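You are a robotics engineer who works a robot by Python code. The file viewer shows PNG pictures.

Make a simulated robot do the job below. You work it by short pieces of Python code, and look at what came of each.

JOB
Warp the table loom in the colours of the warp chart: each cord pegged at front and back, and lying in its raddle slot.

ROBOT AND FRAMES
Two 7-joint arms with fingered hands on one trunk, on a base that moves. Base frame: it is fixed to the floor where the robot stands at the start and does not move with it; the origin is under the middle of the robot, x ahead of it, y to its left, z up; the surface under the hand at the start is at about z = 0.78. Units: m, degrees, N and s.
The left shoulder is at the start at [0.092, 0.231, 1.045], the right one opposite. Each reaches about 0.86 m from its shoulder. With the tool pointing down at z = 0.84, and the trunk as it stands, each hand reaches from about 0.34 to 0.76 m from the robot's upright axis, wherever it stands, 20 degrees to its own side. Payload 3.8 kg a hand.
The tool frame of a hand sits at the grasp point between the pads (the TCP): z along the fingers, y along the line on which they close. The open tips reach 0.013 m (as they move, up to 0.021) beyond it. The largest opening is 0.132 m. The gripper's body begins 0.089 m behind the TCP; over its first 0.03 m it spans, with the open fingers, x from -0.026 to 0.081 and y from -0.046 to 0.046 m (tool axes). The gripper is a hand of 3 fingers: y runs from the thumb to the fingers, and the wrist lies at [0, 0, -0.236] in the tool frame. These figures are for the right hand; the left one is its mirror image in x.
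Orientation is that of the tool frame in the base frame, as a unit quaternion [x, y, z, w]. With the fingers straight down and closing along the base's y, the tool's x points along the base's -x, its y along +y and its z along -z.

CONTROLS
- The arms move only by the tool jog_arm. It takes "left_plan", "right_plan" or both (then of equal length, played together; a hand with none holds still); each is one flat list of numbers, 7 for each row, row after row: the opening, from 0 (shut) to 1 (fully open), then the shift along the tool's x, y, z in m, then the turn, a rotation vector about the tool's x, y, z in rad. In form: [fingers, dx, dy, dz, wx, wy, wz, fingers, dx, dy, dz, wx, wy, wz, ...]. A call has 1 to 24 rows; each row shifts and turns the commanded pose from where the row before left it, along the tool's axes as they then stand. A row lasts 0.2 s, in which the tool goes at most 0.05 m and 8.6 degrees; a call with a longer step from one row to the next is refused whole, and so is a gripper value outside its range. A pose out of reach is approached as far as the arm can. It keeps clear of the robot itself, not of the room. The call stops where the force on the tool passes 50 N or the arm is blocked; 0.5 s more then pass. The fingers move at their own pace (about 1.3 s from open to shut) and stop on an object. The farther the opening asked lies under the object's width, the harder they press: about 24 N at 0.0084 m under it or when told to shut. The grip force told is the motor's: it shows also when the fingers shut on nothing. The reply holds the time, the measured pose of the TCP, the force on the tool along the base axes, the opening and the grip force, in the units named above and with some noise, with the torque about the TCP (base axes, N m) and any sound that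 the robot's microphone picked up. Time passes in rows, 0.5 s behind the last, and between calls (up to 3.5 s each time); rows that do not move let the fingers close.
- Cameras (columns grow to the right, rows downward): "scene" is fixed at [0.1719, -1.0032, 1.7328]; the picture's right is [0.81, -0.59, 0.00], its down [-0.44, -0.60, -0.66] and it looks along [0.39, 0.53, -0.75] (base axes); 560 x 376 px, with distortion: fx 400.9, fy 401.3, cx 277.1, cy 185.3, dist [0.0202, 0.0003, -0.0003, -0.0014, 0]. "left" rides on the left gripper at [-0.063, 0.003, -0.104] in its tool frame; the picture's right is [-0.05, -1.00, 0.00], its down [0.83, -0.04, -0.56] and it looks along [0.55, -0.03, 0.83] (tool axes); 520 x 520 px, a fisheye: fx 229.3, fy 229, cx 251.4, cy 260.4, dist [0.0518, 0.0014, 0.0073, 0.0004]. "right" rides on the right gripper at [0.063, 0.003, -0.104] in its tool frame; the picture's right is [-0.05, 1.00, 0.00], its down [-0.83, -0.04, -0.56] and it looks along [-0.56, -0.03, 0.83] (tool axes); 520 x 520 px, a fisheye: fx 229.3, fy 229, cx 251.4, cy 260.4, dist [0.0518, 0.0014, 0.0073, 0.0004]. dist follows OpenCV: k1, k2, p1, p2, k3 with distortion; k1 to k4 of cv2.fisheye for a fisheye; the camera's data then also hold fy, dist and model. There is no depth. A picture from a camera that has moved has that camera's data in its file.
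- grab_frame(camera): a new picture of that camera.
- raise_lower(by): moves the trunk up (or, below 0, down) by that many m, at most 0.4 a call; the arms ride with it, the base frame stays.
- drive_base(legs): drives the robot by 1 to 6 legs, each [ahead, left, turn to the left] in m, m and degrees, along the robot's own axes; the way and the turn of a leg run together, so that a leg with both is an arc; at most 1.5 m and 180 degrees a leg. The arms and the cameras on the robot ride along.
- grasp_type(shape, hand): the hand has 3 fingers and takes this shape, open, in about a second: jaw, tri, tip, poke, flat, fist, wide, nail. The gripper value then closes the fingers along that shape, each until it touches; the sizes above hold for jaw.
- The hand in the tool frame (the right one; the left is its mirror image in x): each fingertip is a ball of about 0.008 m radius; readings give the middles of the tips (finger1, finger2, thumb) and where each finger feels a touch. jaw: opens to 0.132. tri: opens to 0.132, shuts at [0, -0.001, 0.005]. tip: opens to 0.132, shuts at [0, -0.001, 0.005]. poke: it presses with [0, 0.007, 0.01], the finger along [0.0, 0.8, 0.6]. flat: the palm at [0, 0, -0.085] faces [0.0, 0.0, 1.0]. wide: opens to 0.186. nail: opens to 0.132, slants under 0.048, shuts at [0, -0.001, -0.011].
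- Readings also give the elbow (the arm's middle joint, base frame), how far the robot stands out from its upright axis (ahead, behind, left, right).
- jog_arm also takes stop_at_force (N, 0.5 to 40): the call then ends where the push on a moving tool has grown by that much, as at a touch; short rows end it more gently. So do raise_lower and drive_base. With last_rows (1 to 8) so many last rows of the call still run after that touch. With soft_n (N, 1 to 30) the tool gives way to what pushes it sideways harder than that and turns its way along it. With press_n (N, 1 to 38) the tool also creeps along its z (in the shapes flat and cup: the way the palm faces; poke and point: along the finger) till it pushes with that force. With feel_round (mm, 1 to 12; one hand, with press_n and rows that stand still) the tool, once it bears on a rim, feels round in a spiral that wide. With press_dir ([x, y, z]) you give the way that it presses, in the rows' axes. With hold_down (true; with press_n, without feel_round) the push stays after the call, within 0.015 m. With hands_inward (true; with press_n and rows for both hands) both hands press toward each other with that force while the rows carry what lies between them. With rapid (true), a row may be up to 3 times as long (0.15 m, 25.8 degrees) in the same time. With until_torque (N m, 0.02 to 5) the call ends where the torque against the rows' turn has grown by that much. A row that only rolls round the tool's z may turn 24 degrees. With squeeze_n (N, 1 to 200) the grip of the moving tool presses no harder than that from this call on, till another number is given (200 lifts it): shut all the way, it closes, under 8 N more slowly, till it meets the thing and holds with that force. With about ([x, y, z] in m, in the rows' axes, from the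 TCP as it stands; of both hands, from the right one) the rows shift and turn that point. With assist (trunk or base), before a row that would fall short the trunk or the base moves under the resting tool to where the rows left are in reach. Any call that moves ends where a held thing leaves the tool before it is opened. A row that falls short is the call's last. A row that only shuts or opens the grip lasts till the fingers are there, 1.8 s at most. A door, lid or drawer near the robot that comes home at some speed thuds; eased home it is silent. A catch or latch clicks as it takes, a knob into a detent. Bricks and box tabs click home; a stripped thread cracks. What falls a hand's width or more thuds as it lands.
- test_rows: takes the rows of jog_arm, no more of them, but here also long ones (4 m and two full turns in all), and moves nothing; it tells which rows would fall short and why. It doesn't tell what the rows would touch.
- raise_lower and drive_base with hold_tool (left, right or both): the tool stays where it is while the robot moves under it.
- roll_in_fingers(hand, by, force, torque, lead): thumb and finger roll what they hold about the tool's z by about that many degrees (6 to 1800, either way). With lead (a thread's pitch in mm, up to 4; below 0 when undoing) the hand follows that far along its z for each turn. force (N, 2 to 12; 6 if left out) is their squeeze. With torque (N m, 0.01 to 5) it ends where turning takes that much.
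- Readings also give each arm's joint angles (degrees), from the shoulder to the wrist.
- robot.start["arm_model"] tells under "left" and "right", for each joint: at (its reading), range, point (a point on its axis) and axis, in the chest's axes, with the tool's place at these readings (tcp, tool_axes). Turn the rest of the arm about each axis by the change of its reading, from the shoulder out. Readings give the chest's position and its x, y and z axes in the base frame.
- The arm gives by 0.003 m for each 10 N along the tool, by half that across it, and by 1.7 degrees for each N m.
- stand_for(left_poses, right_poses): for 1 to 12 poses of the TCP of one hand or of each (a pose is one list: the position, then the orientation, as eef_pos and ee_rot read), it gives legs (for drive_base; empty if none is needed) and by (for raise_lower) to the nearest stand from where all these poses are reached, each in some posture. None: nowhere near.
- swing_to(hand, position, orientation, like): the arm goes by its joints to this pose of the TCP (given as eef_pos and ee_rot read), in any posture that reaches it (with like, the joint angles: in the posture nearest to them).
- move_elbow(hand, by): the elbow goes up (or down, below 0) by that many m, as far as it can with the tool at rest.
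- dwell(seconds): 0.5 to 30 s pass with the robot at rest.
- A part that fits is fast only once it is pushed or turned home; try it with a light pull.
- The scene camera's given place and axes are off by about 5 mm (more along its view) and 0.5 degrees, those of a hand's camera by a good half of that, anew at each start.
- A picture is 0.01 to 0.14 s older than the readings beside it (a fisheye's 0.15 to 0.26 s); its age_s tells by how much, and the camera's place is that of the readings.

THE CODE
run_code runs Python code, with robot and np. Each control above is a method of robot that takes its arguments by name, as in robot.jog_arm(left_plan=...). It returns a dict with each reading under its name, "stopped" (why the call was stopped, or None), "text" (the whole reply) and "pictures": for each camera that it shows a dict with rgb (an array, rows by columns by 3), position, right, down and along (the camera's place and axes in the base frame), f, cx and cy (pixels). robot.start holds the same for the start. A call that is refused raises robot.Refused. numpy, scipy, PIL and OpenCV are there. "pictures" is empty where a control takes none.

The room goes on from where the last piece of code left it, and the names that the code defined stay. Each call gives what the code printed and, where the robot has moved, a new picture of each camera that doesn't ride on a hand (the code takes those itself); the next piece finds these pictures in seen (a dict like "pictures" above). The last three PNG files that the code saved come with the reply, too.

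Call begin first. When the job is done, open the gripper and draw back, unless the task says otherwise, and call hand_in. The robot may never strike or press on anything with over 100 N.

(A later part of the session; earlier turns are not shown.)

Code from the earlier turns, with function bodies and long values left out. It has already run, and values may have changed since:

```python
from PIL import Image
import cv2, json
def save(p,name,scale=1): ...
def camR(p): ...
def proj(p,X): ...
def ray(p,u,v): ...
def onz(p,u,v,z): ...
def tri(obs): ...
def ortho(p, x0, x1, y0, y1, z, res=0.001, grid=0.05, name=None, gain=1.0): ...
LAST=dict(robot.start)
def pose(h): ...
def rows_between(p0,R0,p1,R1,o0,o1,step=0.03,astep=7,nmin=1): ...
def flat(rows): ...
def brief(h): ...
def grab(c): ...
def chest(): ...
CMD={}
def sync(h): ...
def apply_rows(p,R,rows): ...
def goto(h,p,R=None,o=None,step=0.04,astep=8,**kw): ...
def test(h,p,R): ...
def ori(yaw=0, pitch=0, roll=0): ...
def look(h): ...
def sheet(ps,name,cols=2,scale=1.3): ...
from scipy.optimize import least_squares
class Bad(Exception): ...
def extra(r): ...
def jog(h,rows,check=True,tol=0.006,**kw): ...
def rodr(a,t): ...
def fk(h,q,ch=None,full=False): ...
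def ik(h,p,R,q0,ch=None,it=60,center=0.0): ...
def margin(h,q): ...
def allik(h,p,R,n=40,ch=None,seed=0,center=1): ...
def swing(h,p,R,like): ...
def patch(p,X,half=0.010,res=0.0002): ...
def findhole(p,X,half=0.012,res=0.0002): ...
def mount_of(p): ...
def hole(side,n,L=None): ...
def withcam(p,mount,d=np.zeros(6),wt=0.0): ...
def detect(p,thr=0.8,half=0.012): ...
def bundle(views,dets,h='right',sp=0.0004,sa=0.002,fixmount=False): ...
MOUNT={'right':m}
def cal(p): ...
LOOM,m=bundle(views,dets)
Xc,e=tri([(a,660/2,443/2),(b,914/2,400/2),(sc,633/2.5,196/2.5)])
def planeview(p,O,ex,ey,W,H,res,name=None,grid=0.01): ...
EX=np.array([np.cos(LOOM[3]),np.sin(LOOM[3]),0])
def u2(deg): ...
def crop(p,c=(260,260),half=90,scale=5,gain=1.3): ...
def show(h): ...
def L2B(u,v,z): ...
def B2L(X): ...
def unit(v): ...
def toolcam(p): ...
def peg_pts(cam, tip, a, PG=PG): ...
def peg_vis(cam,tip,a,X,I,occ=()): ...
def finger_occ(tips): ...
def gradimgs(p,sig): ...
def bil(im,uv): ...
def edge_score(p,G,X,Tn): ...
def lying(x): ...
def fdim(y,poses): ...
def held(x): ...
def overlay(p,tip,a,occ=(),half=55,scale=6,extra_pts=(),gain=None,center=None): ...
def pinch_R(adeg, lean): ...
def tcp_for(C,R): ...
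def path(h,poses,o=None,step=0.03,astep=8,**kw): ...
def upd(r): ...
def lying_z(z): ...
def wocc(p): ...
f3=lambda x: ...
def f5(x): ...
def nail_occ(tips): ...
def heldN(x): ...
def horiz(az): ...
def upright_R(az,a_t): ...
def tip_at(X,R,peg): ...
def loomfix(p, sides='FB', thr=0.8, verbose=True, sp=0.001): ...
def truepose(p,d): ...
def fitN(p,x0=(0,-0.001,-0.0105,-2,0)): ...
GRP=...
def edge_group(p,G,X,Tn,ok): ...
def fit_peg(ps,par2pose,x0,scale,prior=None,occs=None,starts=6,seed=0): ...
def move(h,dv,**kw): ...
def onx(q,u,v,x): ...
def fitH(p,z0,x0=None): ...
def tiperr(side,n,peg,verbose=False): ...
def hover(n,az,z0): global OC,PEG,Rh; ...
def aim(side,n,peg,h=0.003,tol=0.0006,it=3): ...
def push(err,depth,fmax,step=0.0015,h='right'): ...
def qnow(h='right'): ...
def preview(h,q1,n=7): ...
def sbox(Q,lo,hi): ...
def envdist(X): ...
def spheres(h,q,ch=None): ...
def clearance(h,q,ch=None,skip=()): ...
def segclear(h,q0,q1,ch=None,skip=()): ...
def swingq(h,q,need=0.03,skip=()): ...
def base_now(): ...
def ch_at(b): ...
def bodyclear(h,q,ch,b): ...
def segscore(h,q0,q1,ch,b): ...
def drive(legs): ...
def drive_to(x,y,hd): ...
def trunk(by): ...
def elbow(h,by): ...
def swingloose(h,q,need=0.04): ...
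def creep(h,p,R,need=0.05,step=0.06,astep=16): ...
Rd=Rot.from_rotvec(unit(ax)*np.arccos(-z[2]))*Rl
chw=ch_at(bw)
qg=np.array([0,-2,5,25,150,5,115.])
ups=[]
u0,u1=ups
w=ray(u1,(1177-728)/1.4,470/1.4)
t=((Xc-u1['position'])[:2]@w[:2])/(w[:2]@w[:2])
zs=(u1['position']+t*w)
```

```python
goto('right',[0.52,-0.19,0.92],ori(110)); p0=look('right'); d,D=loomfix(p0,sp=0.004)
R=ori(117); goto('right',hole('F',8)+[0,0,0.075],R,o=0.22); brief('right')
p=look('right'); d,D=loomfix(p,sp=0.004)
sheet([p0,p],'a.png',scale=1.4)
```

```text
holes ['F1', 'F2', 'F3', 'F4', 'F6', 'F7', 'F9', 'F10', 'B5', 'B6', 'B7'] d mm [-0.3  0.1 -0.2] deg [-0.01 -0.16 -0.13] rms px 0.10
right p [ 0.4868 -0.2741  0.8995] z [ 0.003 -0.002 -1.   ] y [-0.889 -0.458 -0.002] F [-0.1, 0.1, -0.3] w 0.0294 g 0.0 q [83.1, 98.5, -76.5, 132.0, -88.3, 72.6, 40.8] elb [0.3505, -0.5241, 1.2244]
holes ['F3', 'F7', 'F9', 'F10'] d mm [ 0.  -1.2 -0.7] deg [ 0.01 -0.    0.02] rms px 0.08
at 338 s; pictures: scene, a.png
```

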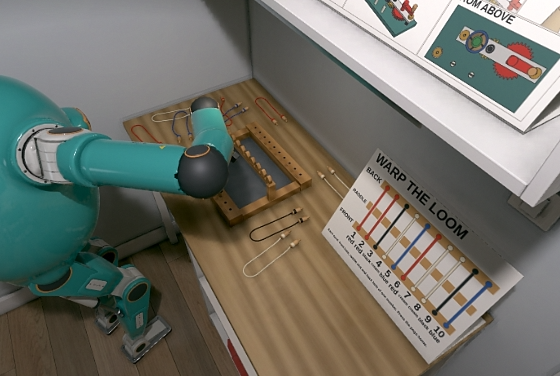

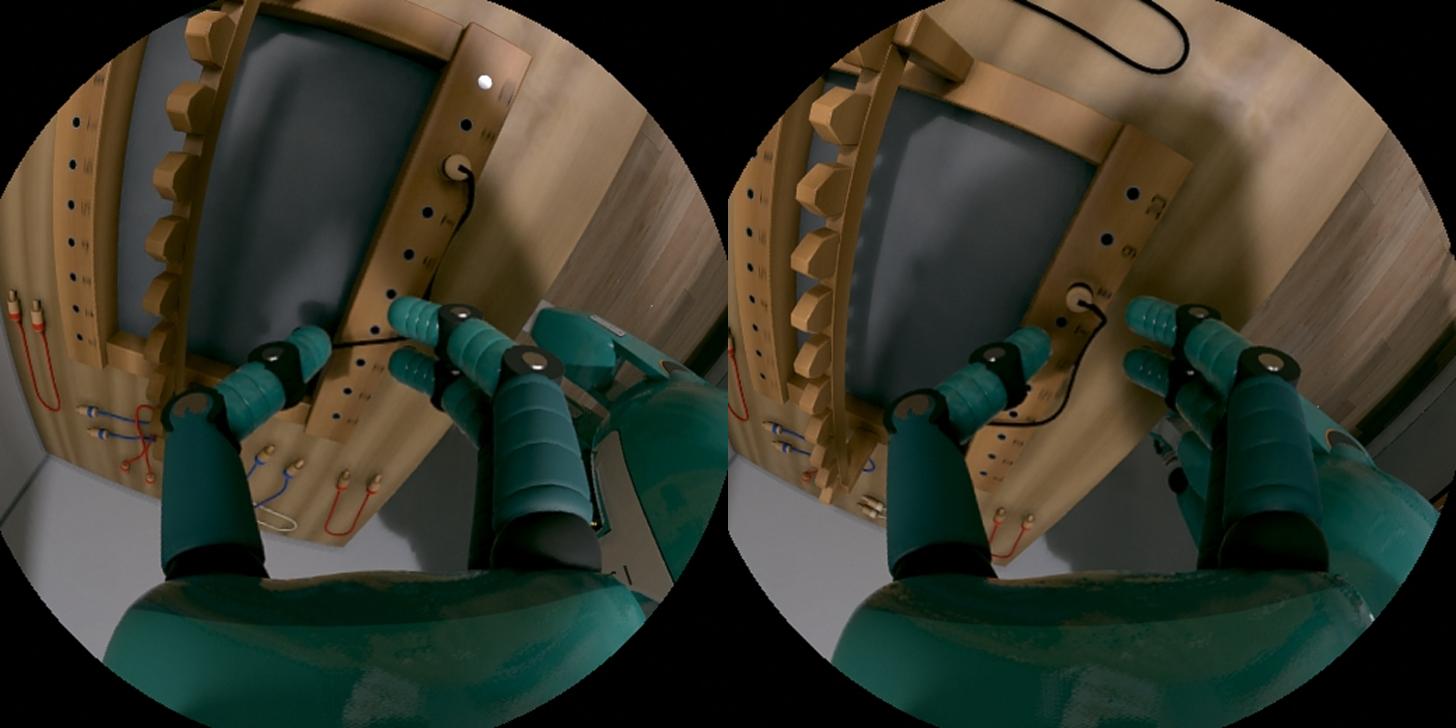

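```python
YC=0.003
def standing(x):  # hole-mouth point x,y ; depth ; tilt x,y (deg)
    a=unit([np.tan(np.radians(x[3])),np.tan(np.radians(x[4])),-1]); return np.array([x[0],x[1],LOOM[2]])+x[2]*a,a
def fixedcam(p,d): return withcam(p,MOUNT[p['hand']],d)
H=hole('F',8)
T=H+[0,0,0.027]-R.apply([0,YC,0])
goto('right',T+[0,0,0.022],R,o=0.26)
p=look('right'); d,D=loomfix(p); t_,R_=truepose(p,d); print('pos err',(t_-CMD['right'][0])*1000)
pc=fixedcam(p,d); oc=[(t_+R_.apply(c),r_) for c,r_ in finger_occ(p['tips'])]
x,sc_=fit_peg([pc],standing,[H[0],H[1],0.006,0,0],[0.0003,0.0003,0.001,2,2],occs=[oc],prior=lambda x:0.05*(((x[0]-H[0])**2+(x[1]-H[1])**2)/0.0005**2)+0.01*(x[3]**2+x[4]**2)/9); print(x,sc_)
im0=overlay(pc,*standing(x),oc,half=45,scale=6)
tip,a=standing(x); G=tip-0.028*a
move('right',(G+[0,0,0.005]-R.apply([0,YC,0]))-t_,step=0.006,stop_at_force=4)
p1=look('right')
jog('right',[[0.0,0,0,0,0,0,0]]*5,squeeze_n=10); p2=look('right'); show('right')
sheet([im0]+[crop(p_,(255,255),45,6,1.3) for p_ in (p1,p2)],'a.png',cols=3,scale=0.92)
```

```text
holes ['F2', 'F3', 'F4', 'F5', 'F6', 'F7', 'F9', 'F10'] d mm [-0.3  0.   0.2] deg [0.   0.   0.02] rms px 0.15
pos err [-1.8484 -0.0806  1.2528]
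[ 0.4882 -0.2748  0.0054 -4.1548 -0.0529] 1.3942933345861903
{'eef_pos': [0.4933, -0.2745, 0.8479], 'contact_force': [-1.1, 0.1, -0.2], 'wrist_torque': [0.04, 0.04, -0.03], 'width': 0.0026, 'grip_force': 6.3, 'fingertips': [[0.0113, 0.0007, 0.0035], [-0.012, 0.0129, 0.0047], [-0.0007, -0.0088, 0.003]], 'mean force': [-0.19, 0.41, -0.38], 'touch': [[0.0043, 0.0027, 0.0018], [-0.0062, 0.0087, 0.0052], [-0.0001, -0.003, 0.0028]]}
at 343 s; pictures: scene, a.png
```

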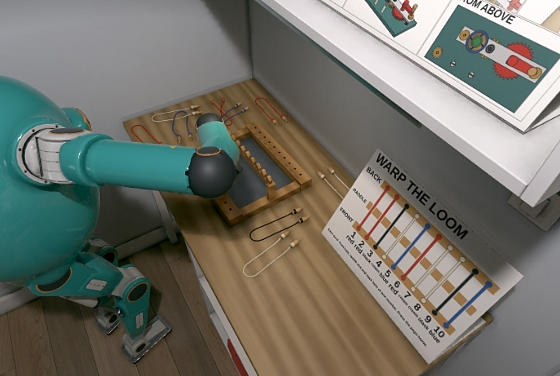

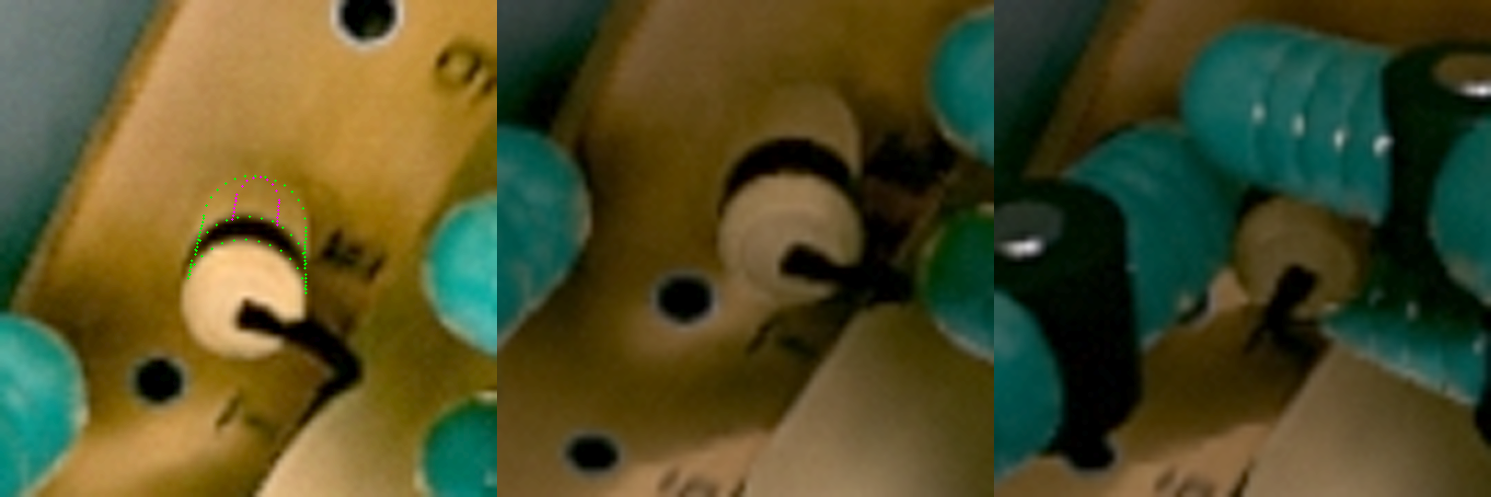

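```python
jog('right',[[0.2,0,0,0,0,0,0]]*3)
p0=look('right')
move('right',R.apply([-0.003,0,0]))
p1=look('right')
jog('right',[[0.0,0,0,0,0,0,0]]*5,squeeze_n=10); p2=look('right'); show('right')
sheet([crop(p_,(255,255),45,6,1.5) for p_ in (p0,p1,p2)],'a.png',cols=3,scale=0.92)
```

```text
{'eef_pos': [0.4908, -0.2707, 0.8456], 'contact_force': [-1.0, -0.6, 0.0], 'wrist_torque': [-0.02, -0.02, 0.0], 'width': 0.0021, 'grip_force': 7.4, 'fingertips': [[0.0125, 0.0123, 0.0065], [-0.0118, 0.001, 0.0036], [0.0002, -0.0098, 0.0038]], 'mean force': [-0.2, -0.34, -0.08], 'touch': [[0.0069, 0.0089, 0.0063], [-0.0053, 0.0033, 0.0023], [0.0012, -0.0031, 0.0025]]}
at 350 s; pictures: scene, a.png
```

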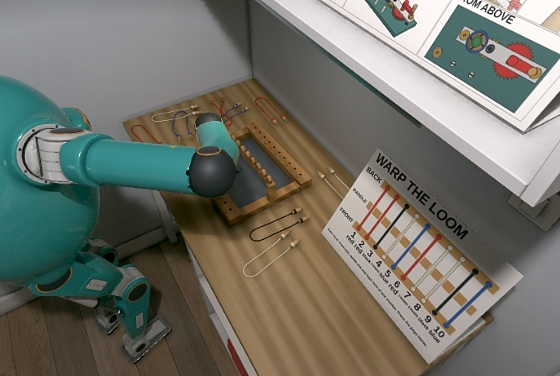

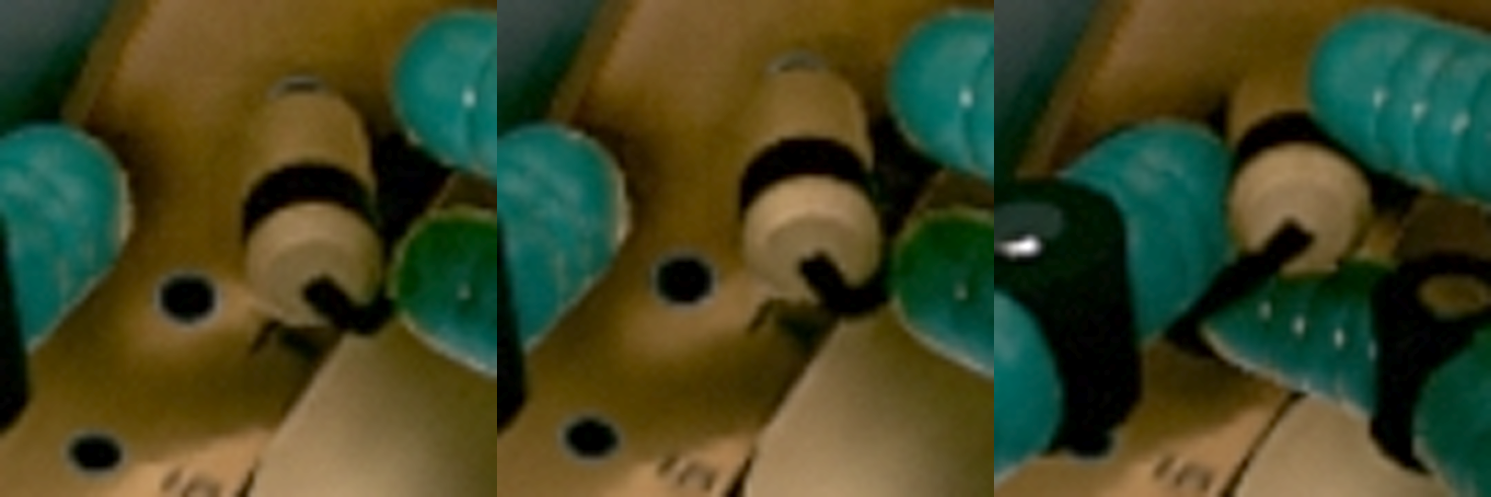

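```python
for k in range(3):
    move('right',[0,0,0.003],step=0.003); print(LAST['right_contact_force'],LAST['right_grip_force'])
move('right',[0,0,0.02],step=0.01)
goto('right',L2B(0.045,0.0,0.885),ori(100))
p=look('right'); show('right')
def heldV(x):  # grasp point (s=28) ; tilts about: dx, dy in deg
    a=unit([np.tan(np.radians(x[3])),np.tan(np.radians(x[4])),1]); return np.array(x[:3])+0.028*a,a
def circle_c(T,r=0.0065):
    T=np.array([t for t in T if t is not None])
    return least_squares(lambda c:np.r_[np.linalg.norm(T[:,:2]-c,axis=1)-r,0.05*(c-[0.001,0.003])],[0.001,0.003]).x
print(circle_c(LAST['right_touch']))
Image.fromarray(crop(p,(262,250),40,10,1.3)).save('a.png'); save(p,'b.png',1.5)
```

```text
[-0.6, 0.0, -2.1] 7.3
[-0.1, -1.0, -0.2] 7.3
[0.2, 0.3, 0.0] 6.9
{'eef_pos': [0.5371, -0.2033, 0.8839], 'contact_force': [0.6, -0.4, 0.7], 'wrist_torque': [0.03, 0.0, -0.01], 'width': 0.0015, 'grip_force': 6.9, 'fingertips': [[0.0125, 0.0123, 0.0065], [-0.0118, 0.001, 0.0036], [0.0002, -0.0096, 0.0035]], 'mean force': [0.24, 0.21, 0.22], 'touch': [[0.0065, 0.0085, 0.0049], [-0.0052, 0.0031, 0.0018], [0.0013, -0.0017, 0.0038]]}
[0.0011 0.0048]
at 360 s; pictures: scene, a.png, b.png
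```

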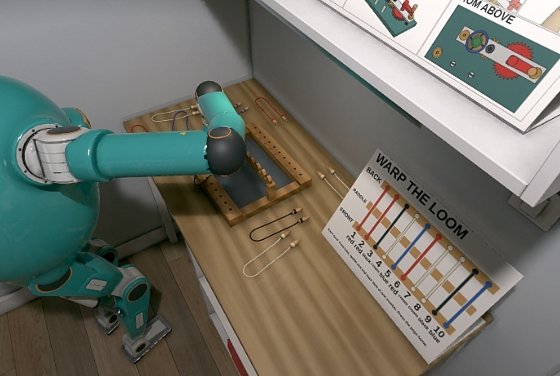

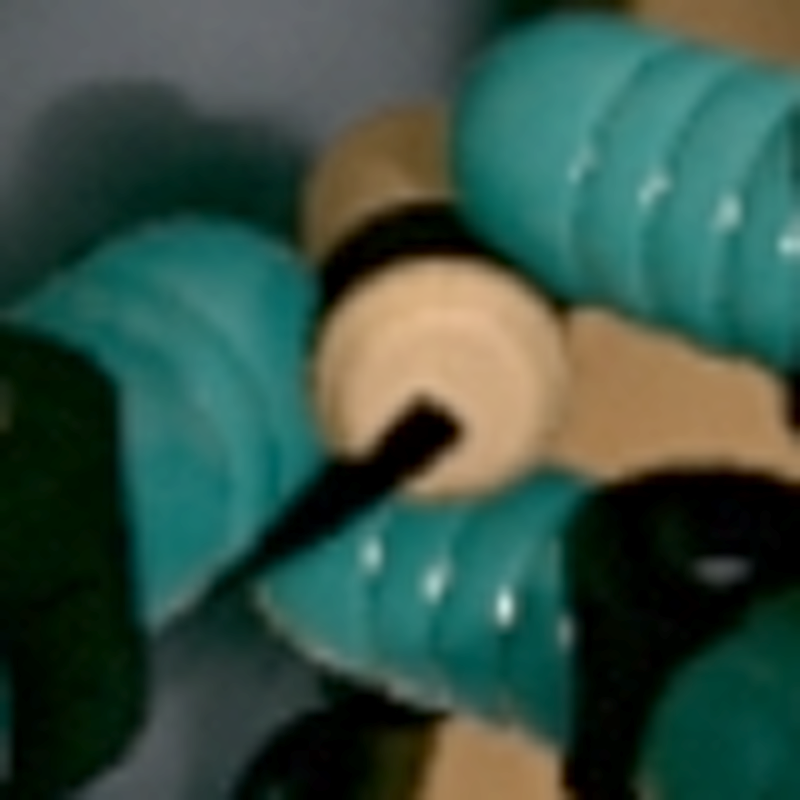

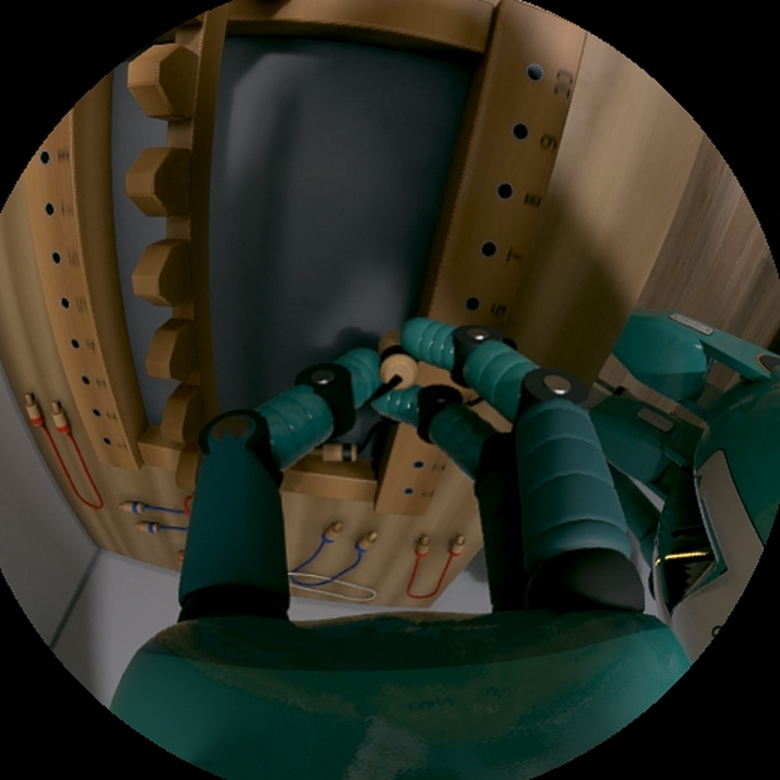

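```python
_pp=peg_pts
def peg_pts(cam,tip,a,PG=PG):
    X,Tn,I=_pp(cam,tip,a,PG)
    v=cam-(tip-0.02*a); e1=unit(v-(v@a)*a); e2=np.cross(a,e1)
    t=np.radians(np.linspace(95,265,20))[:,None]
    top=-(v@a)/np.linalg.norm(v)>0.8
    return np.vstack([X,tip-(PG['s3']+0.0010)*a+(PG['rb']-0.0001)*(np.cos(t)*e1+np.sin(t)*e2)]),np.vstack([Tn,-np.sin(t)*e1+np.cos(t)*e2]),np.r_[I,[7 if top else 8]*20]
_pv=peg_vis
def peg_vis(cam,tip,a,X,I,occ=()): return _pv(cam,tip,a,X,I,occ)&(I!=8)
GRP=np.r_[GRP[:101],[20]*5,[21]*5,[22]*5,[23]*5]; GW=np.ones(24); GW[:4]=2.0
def edge_group(p,G,X,Tn,ok):
    uv=proj(p,np.vstack([X,X+1e-4*Tn])); n=len(X); t=uv[n:]-uv[:n]; uv=uv[:n]; t/=np.linalg.norm(t,axis=1)[:,None]+1e-12
    g=(bil(G[0],uv)*(-t[:,1:2])+bil(G[1],uv)*t[:,0:1])*ok[:,None]
    cnt=np.bincount(GRP,ok,24); m=np.stack([np.bincount(GRP,g[:,k],24) for k in range(3)],1)/np.maximum(cnt,1)[:,None]
    return (np.log(1+np.linalg.norm(m,axis=1)/0.08)*cnt*GW).sum()*0.5,(cnt*GW).sum()
def fitV(p,c0,z0=0.005,t0=(0,0)):
    q=toolcam(p); oc=[(c,r_-0.0003) for c,r_ in finger_occ(p['tips'])]
    pr=lambda x:0.03*(((x[0]-c0[0])/0.0008)**2+((x[1]-c0[1])/0.0015)**2)+0.01*((x[2]-z0)/0.002)**2+0.005*((x[3]/5)**2+(x[4]/5)**2)
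    x,sc_=fit_peg([q],heldV,[c0[0],c0[1],z0,t0[0],t0[1]],[0.0005,0.0007,0.001,3,3],occs=[oc],prior=pr,starts=7)
    print('V in hand',(x[:3]*1000).round(1),x[3:].round(1),'tip',(heldV(x)[0]*1000).round(1),'score %.2f'%sc_); return x,q,oc
x2,q2,oc2=fitV(p2,(0.0012,0.004)); d,D=loomfix(p2); t_,R_=truepose(p2,d); tip,a=heldV(x2); print('tip-hole',(t_+R_.apply(tip)-hole('F',8))*1000)
x,q,OC=fitV(p,(0.0012,0.0045)); PEG=heldV(x)
sheet([overlay(q2,*heldV(x2),oc2,half=32,scale=10),overlay(q,*PEG,OC,half=32,scale=10)],'a.png',scale=1)
```

```text
V in hand [1.2 4.3 4.9] [-4.3 -0.2] tip [-0.9  4.2 32.8] score 1.51
holes ['F4', 'F5', 'F9', 'F10'] d mm [ 1.5 -0.5  1.5] deg [ 0.02 -0.01  0.02] rms px 0.12
tip-hole [-0.0658  2.462  -6.8264]
V in hand [1.2 4.7 5.6] [-2.4 -1.6] tip [ 0.   3.9 33.6] score 1.60
at 360 s; pictures: a.png
```

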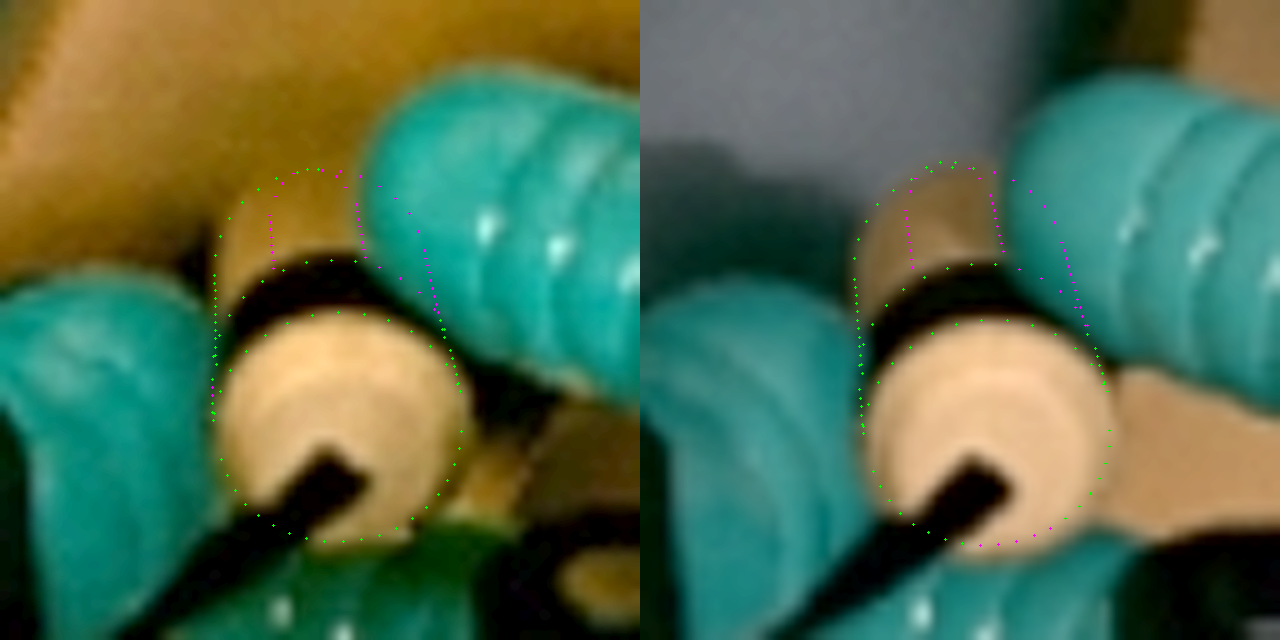

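```python
TIPV=R_.inv().apply(hole('F',8)-[0,0,0.0054]-t_); RV=ori(117); print(TIPV*1000); pV=p
def scenecrop(X,half=70,scale=6,name='b.png'):
    s=grab('scene'); im=crop(s,np.clip(proj(s,np.array(X,float)),half,[559-half,375-half]),half,scale,1.15)
    if name: Image.fromarray(im).save(name)
    return im
R=ori(80,-45)
print(test('right',[0.46,-0.10,1.13],R)[:300])
goto('right',[0.49,-0.12,1.0],ori(85,-25),step=0.02); brief('right')
r=goto('right',[0.47,-0.10,1.10],R,step=0.015,stop_at_force=3); brief('right'); print(clearance('right',qnow()))
im0=scenecrop([0.48,-0.12,0.9],name=None)
r=goto('right',[0.45,-0.11,1.16],R,step=0.015,stop_at_force=3); brief('right'); print(clearance('right',qnow()))
im1=scenecrop([0.48,-0.12,0.9],name=None); p=look('right')
sheet([im0,im1],'a.png',scale=0.8); save(p,'b.png',1.3)
```

```text
[ 1.2878  5.264  31.3961]
every row is in reach
right fingertips at the last pose, as now bent (base frame): [[0.446, -0.101, 1.117], [0.461, -0.088, 1.136], [0.469, -0.099, 1.128]]
right p [ 0.4898 -0.1207  0.9989] z [ 0.041  0.419 -0.907] y [-0.995  0.096 -0.001] F [0.3, -0.7, -1.2] w 0.0018 g 7.0 q [92.1, 91.7, -67.0, 132.0, -74.0, 60.8, 81.1] elb [0.3857, -0.5022, 1.2291]
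right p [ 0.4712 -0.0997  1.0987] z [ 0.128  0.698 -0.705] y [-0.984  0.18   0.   ] F [0.2, 0.4, 0.5] w 0.0017 g 7.0 q [92.1, 105.7, -58.2, 137.6, -57.7, 44.7, 77.3] elb [0.3158, -0.5365, 1.2587]
(0.083, 'shelf/fore')
right p [ 0.4513 -0.1086  1.1586] z [ 0.128  0.698 -0.705] y [-0.984  0.18   0.   ] F [1.1, -0.4, -0.9] w 0.0017 g 6.8 q [97.7, 108.7, -51.5, 135.3, -48.0, 53.4, 78.1] elb [0.2991, -0.5404, 1.2703]
(0.025, 'shelf/fore')
at 376 s; pictures: scene, a.png, b.png
```

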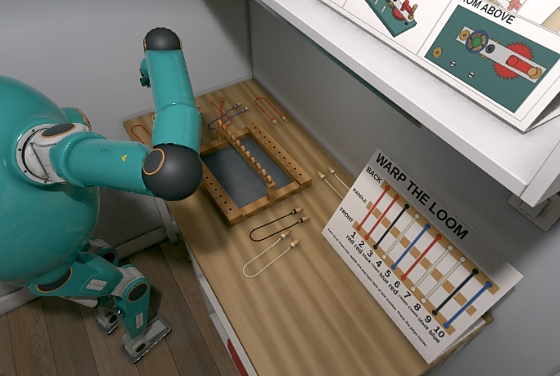

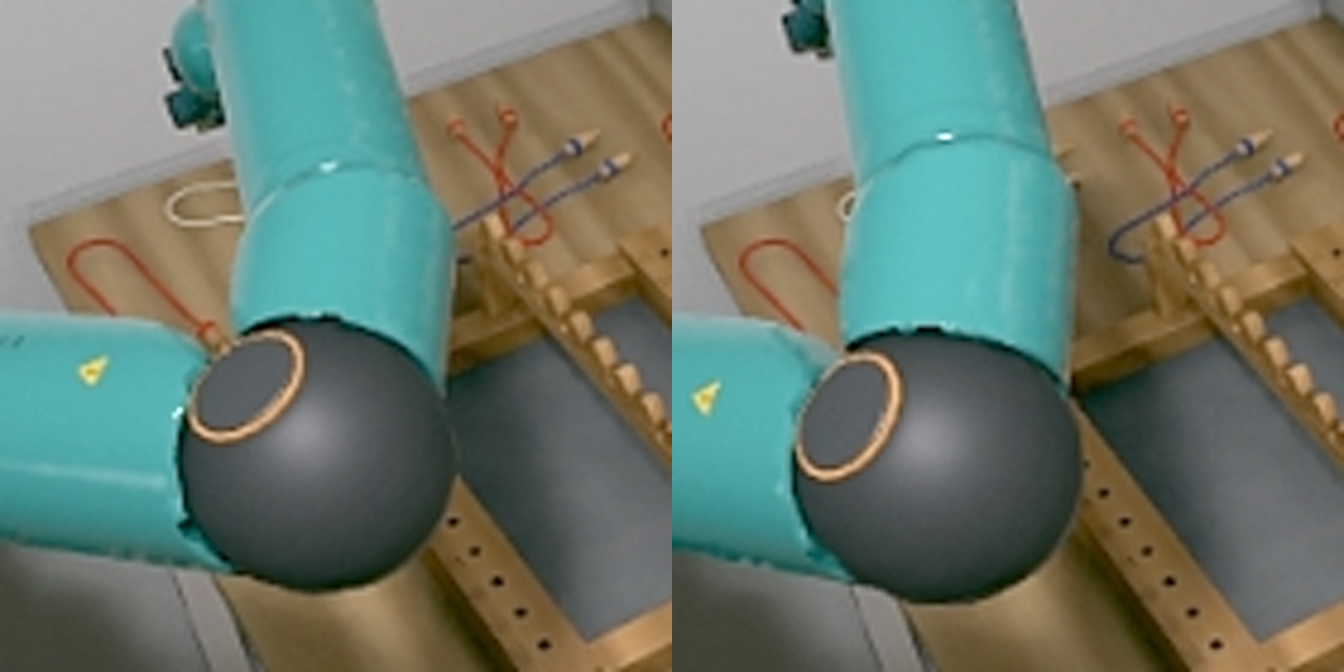

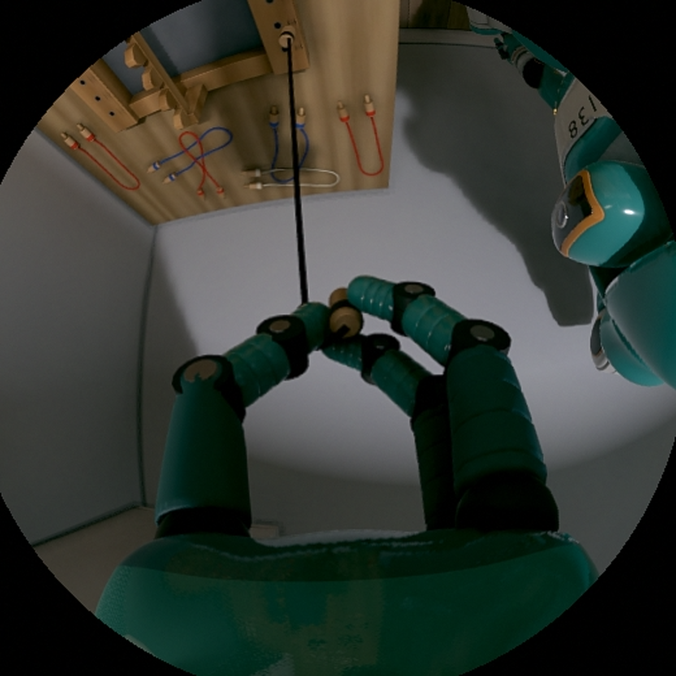

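```python
goto('right',[0.41,-0.16,1.17],ori(85,-55),step=0.012); brief('right')
goto('right',[0.39,-0.40,1.16],ori(110,-50),step=0.02); brief('right')
robot.dwell(seconds=3); p0=look('right')
goto('right',[0.39,-0.40,1.115],ori(110,-50),step=0.01)
goto('right',[0.42,-0.27,1.05],ori(100,-35),step=0.02)
goto('right',[0.45,-0.15,0.92],ori(105,-10),step=0.02)
T=hole('F',3)+[0,0,0.015]-RV.apply(TIPV)
goto('right',T,RV,step=0.02); brief('right')
p=look('right'); sheet([p0,p],'a.png',scale=1.4)
```

```text
right p [ 0.4102 -0.1602  1.1694] z [ 0.071  0.817 -0.573] y [-0.996  0.085 -0.002] F [-0.2, -0.7, 0.1] w 0.0017 g 6.9 q [103.0, 129.7, -65.9, 139.2, -21.7, 50.8, 43.0] elb [0.1847, -0.5641, 1.2665]
right p [ 0.389  -0.3991  1.1586] z [-0.256  0.724 -0.64 ] y [-0.942 -0.335 -0.001] F [0.0, 0.6, -0.2] w 0.0014 g 6.9 q [104.8, 135.4, -84.0, 101.9, -21.3, 106.7, -2.7] elb [0.1595, -0.5687, 1.2577]
right p [ 0.4989 -0.1199  0.8665] z [ 0. -0. -1.] y [-0.892 -0.451  0.   ] F [0.3, -0.4, 0.1] w 0.0014 g 7.0 q [95.7, 67.8, -87.3, 121.8, -93.0, 73.3, 62.9] elb [0.4685, -0.4036, 1.1913]
at 399 s; pictures: scene, a.png
```

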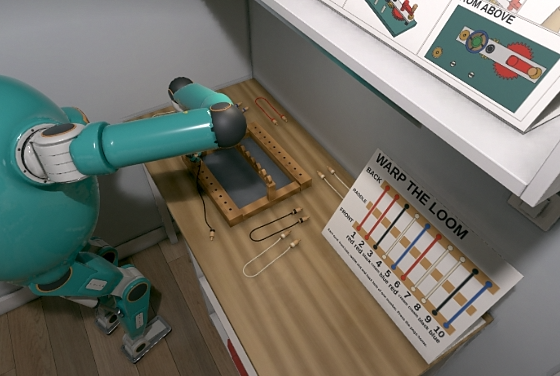

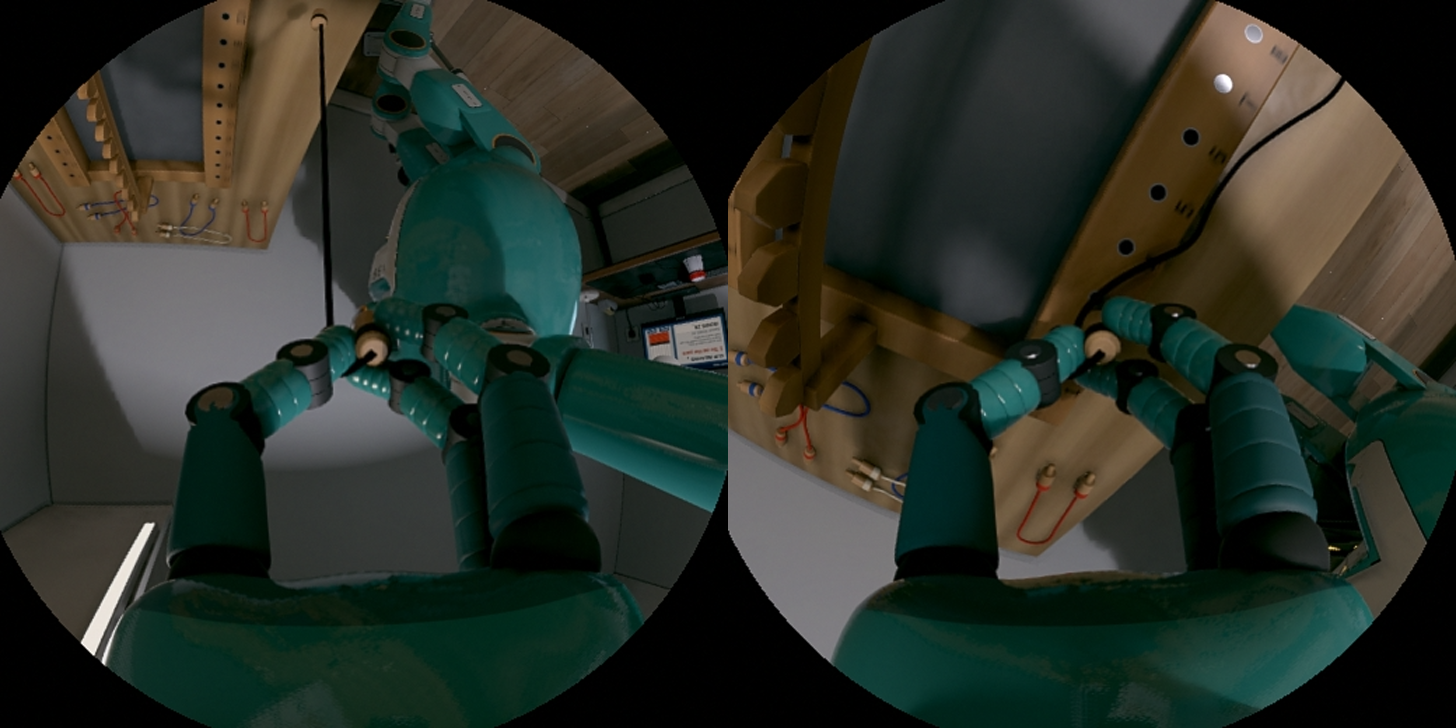

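```python
def marks(p,pts,c=(262,250),half=50,scale=8,gain=1.6,circles=()):
    q=toolcam(p); c=np.array(c); im=np.ascontiguousarray(crop(p,c,half,scale,gain))
    f=lambda x:tuple(int(round(v)) for v in (proj(q,x)-c+half+0.5)*scale-0.5)
    for x,col in pts: cv2.circle(im,f(x),3,col,-1)
    for x,r_,col in circles:
        for t in np.linspace(0,6.28,30): cv2.circle(im,f(x+r_*np.array([np.cos(t),np.sin(t),0])),1,col,-1)
    return im
PEG=(TIPV,np.array([0,0,1.]))
err,p=tiperr('F',3,PEG)
Image.fromarray(marks(p,[(TIPV,(255,0,0))],circles=[(p['holes_t'][1],0.0035,(0,255,0)),(p['holes_t'][1],0.008,(255,255,0))])).save('a.png')
```

```text
tip-hole mm [-0.2  1.4 14. ] axis [ 0.001  0.002 -1.   ] ['F4', 'F5', 'F6', 'F7']
at 400 s; pictures: scene, a.png
```

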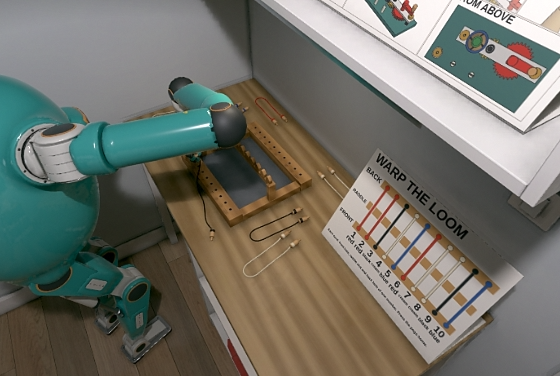

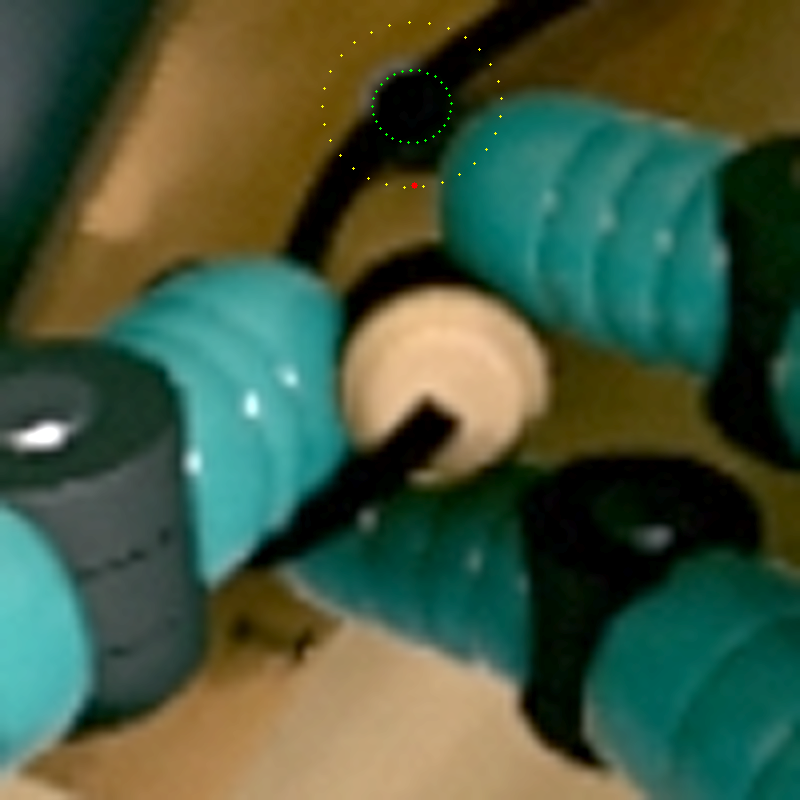

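```python
sw=u2(342)
move('right',-err*[1,1,0]-0.010*sw)
r=move('right',[0,0,-0.018],step=0.003,stop_at_force=1.5); show('right')
e2,p1=tiperr('F',3,PEG)
move('right',[0,0,0.0012])
move('right',0.021*sw,step=0.003,stop_at_force=3)
move('right',-0.011*sw+[0,0,0.002],step=0.004)
err,p=aim('F',3,PEG)
sheet([marks(p_,[(TIPV,(255,0,0))],half=55,scale=6,circles=[(p_['holes_t'][1],0.0035,(0,255,0)),(p_['holes_t'][1],0.008,(255,255,0))]) for p_ in (p1,p)],'a.png',scale=1)
```

```text
stopped in row 6 (right hand): the force on the tool changed by as much as was asked; the commanded pose now lies on the row's line, as far along as the tool got
{'eef_pos': [0.4905, -0.1186, 0.8522], 'contact_force': [0.4, 0.0, 0.1], 'wrist_torque': [0.03, 0.01, 0.01], 'width': 0.0014, 'grip_force': 8.5, 'fingertips': [[0.0125, 0.0123, 0.0065], [-0.0125, -0.0001, 0.0032], [-0.0011, -0.0085, 0.0039]], 'touch': [[0.0071, 0.0102, 0.0048], [-0.0046, 0.0029, 0.001], [0.001, -0.0013, 0.0025]]}
tip-hole mm [-8.5  2.6 -0.5] axis [ 0.003  0.001 -1.   ] ['F3', 'F4', 'F5', 'F6', 'F7']
tip-hole mm [-0.2 -1.4  3.1] axis [ 0.001  0.001 -1.   ] ['F4', 'F5', 'F6', 'F7']
tip-hole mm [-0.   0.3  3.2] axis [ 0.003  0.001 -1.   ] ['F4', 'F5', 'F6', 'F7']
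at 408 s; pictures: scene, a.png
```

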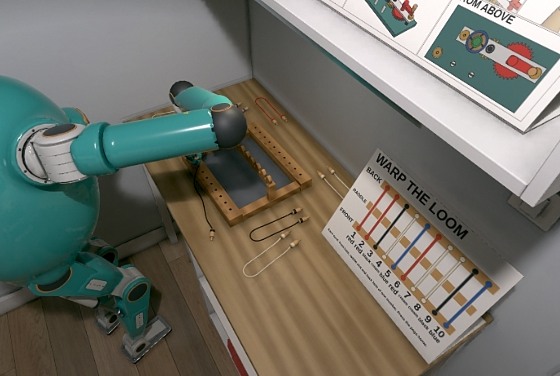

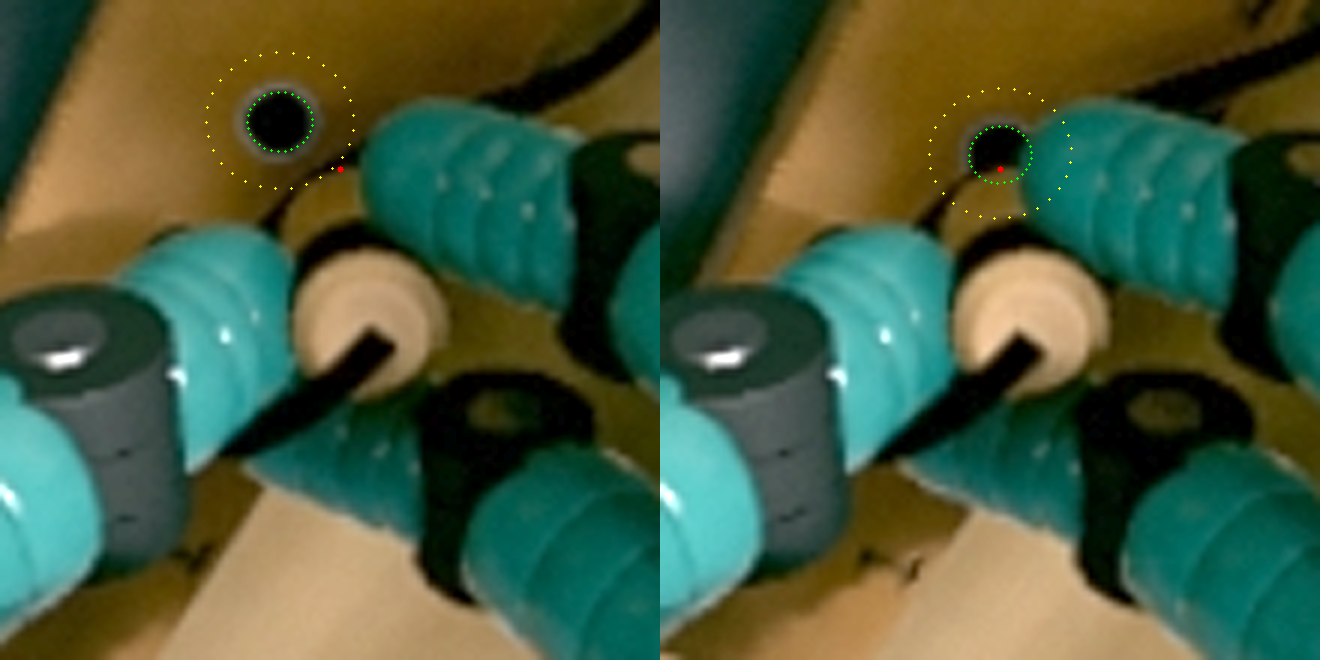

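```python
def turn_about_tip(yaw,tip_t,dz=0):
    p0,R0=CMD['right']; X=p0+R0.apply(tip_t); y0=np.degrees(np.arctan2(*(-R0.apply([1,0,0]))[[1,0]]))
    y0=(y0+30)%360-30; n=int(abs(yaw-y0)/8)+1
    return path('right',[(X+[0,0,dz*s]-ori(y0+s*(yaw-y0)).apply(tip_t),ori(y0+s*(yaw-y0))) for s in np.linspace(0,1,n+1)[1:]])
move('right',[0,0,0.03],step=0.01)
turn_about_tip(15,TIPV); brief('right')
move('right',[0,0,-0.025],step=0.008)
err,p=aim('F',3,PEG)
save(p,'b.png',1.4)
Image.fromarray(marks(p,[(TIPV,(255,0,0))],half=55,scale=6,circles=[(p['holes_t'][1],0.0035,(0,255,0)),(p['holes_t'][1],0.008,(255,255,0))])).save('a.png')
```

```text
right p [ 0.4991 -0.1306  0.8846] z [ 0.002 -0.002 -1.   ] y [-0.266  0.964 -0.002] F [0.5, 0.3, 0.1] w 0.0011 g 6.9 q [98.1, 70.8, -86.9, 123.6, -90.5, 74.3, 163.3] elb [0.4625, -0.4147, 1.2014]
tip-hole mm [ 0.1 -0.2  8.6] axis [ 0.002 -0.002 -1.   ] ['F4', 'F5', 'F6', 'F7', 'F8', 'F9', 'F10']
at 414 s; pictures: scene, b.png, a.png
```

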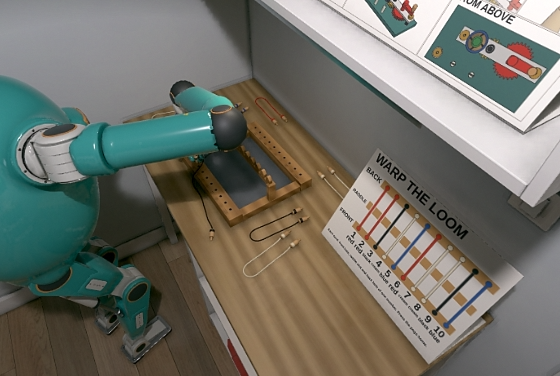

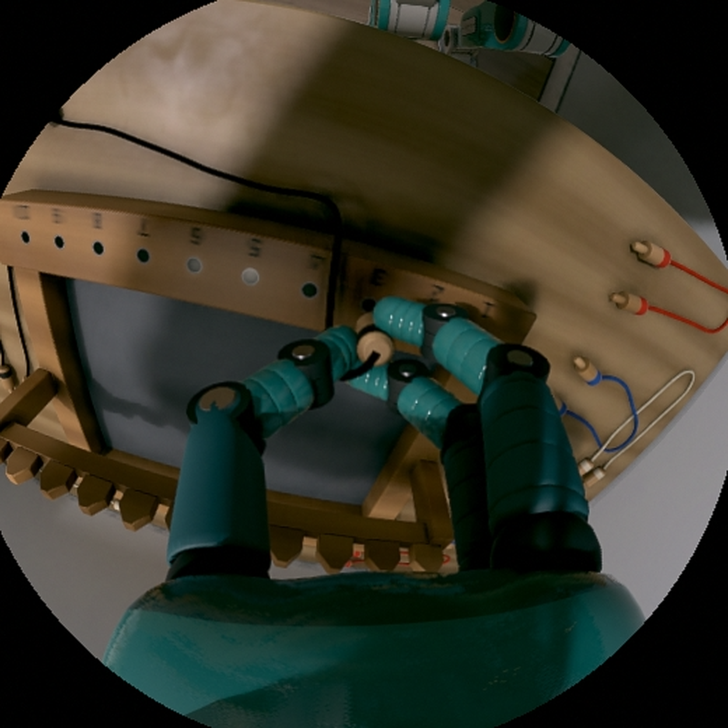

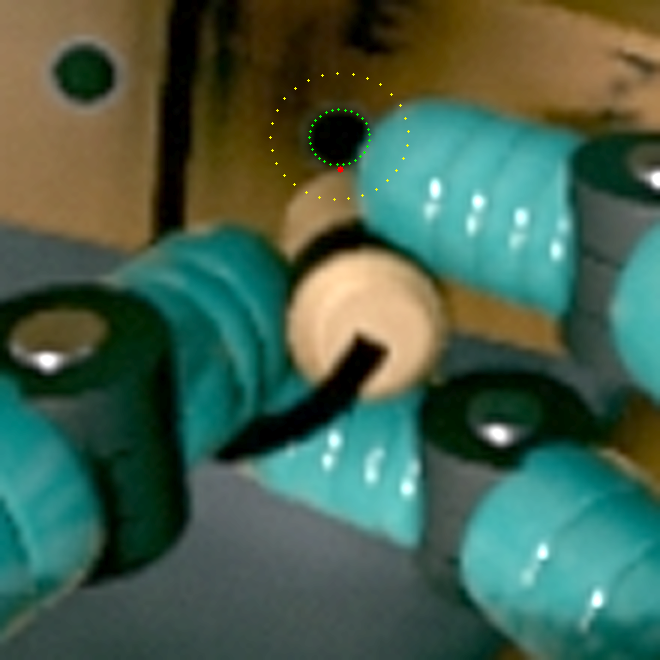

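```python
err,p=aim('F',3,PEG)
def push(err,depth,fmax,step=0.0015,h='right',fentry=None):
    z0=CMD[h][0][2]-err[2]; zm=pose(h)[0][2]-err[2]; log=[]
    move(h,[0,0,-(err[2]-0.001)],step=0.002)
    for k in range(20):
        r=move(h,[0,0,-step],stop_at_force=max(3,fmax))
        upd(robot.dwell(seconds=0.5)); dm=zm-pose(h)[0][2]; F=LAST[h+'_mean force']
        log.append('%.1f/%.1f:%s'%((z0-CMD[h][0][2])*1000,dm*1000,np.round(F,1).tolist()))
        if r['stopped'] or F[2]>fmax or dm>depth: break
        if fentry and dm<0.003 and F[2]>fentry: print('NOT ENTERED'); break
    print('cmd/meas:force',' '.join(log)); return dm,F
push(err,0.016,14,0.0015,fentry=3.5)
p=look('right'); show('right')
Image.fromarray(marks(p,[(TIPV,(255,0,0))],half=55,scale=6)).save('a.png')
```

```text
tip-hole mm [ 0.1 -0.2  8.6] axis [ 0.002 -0.002 -1.   ] ['F4', 'F5', 'F6', 'F7', 'F8', 'F9', 'F10']
NOT ENTERED
cmd/meas:force 0.5/0.1:[-0.0, -0.2, -0.2] 2.0/1.7:[-0.4, 0.1, 2.8] 3.5/2.6:[-1.0, -0.7, 4.6]
{'eef_pos': [0.4993, -0.131, 0.8488], 'contact_force': [0.0, -0.3, 3.5], 'wrist_torque': [0.01, 0.05, 0.02], 'width': 0.0019, 'grip_force': 10.0, 'fingertips': [[0.0121, 0.0126, 0.0044], [-0.012, -0.0014, 0.0028], [-0.0002, -0.0065, 0.0015]], 'mean force': [-0.82, -0.96, 4.21], 'touch': [[0.0073, 0.0108, 0.0047], None, [0.0005, -0.0014, 0.0025]]}
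at 420 s; pictures: scene, a.png
```

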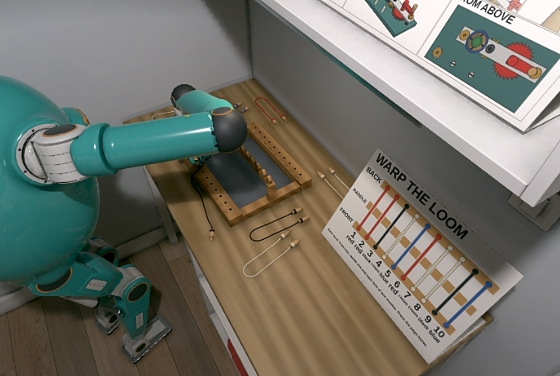

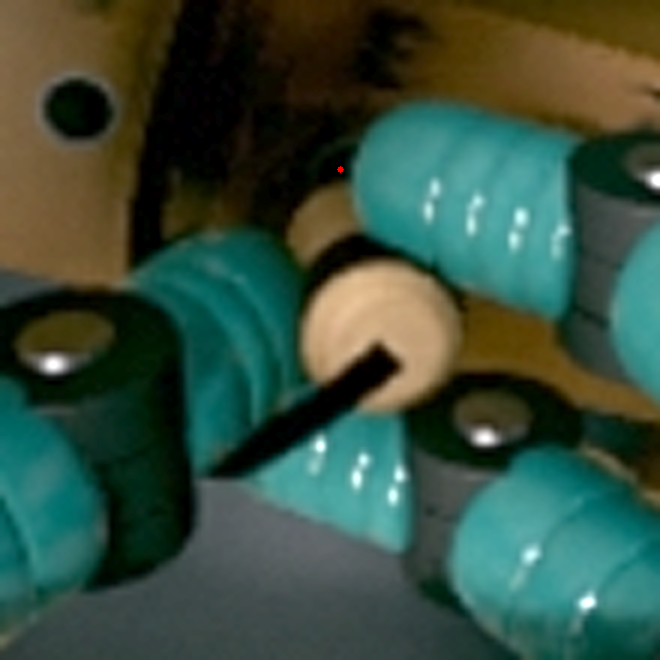

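```python
move('right',[0,0,0.012],step=0.004); move('right',0.045*EX+[0,0,0.01],step=0.015)
p=look('right'); show('right'); c0=circle_c(LAST['right_touch']); print(c0)
x,q,OC=fitV(p,(0.001,0.0055),t0=(-2,-4)); PEG=heldV(x)
sheet([crop(p,(262,250),32,10,1.5),overlay(q,*PEG,OC,half=32,scale=10)],'a.png',scale=1)
```

```text
{'eef_pos': [0.5436, -0.1322, 0.8696], 'contact_force': [0.4, -0.3, -0.9], 'wrist_torque': [0.0, 0.02, 0.03], 'width': 0.0, 'grip_force': 7.0, 'fingertips': [[0.0116, 0.0136, 0.0065], [-0.012, -0.0014, 0.0028], [0.0001, -0.0072, 0.002]], 'mean force': [0.36, 0.11, 0.07], 'touch': [[0.0077, 0.0094, 0.0052], None, [-0.0027, -0.0001, 0.0032]]}
[0.0025 0.0046]
V in hand [0.7 7.2 1.5] [-13.2  -0.8] tip [-5.7  6.8 28.7] score 1.48
at 423 s; pictures: scene, a.png
```

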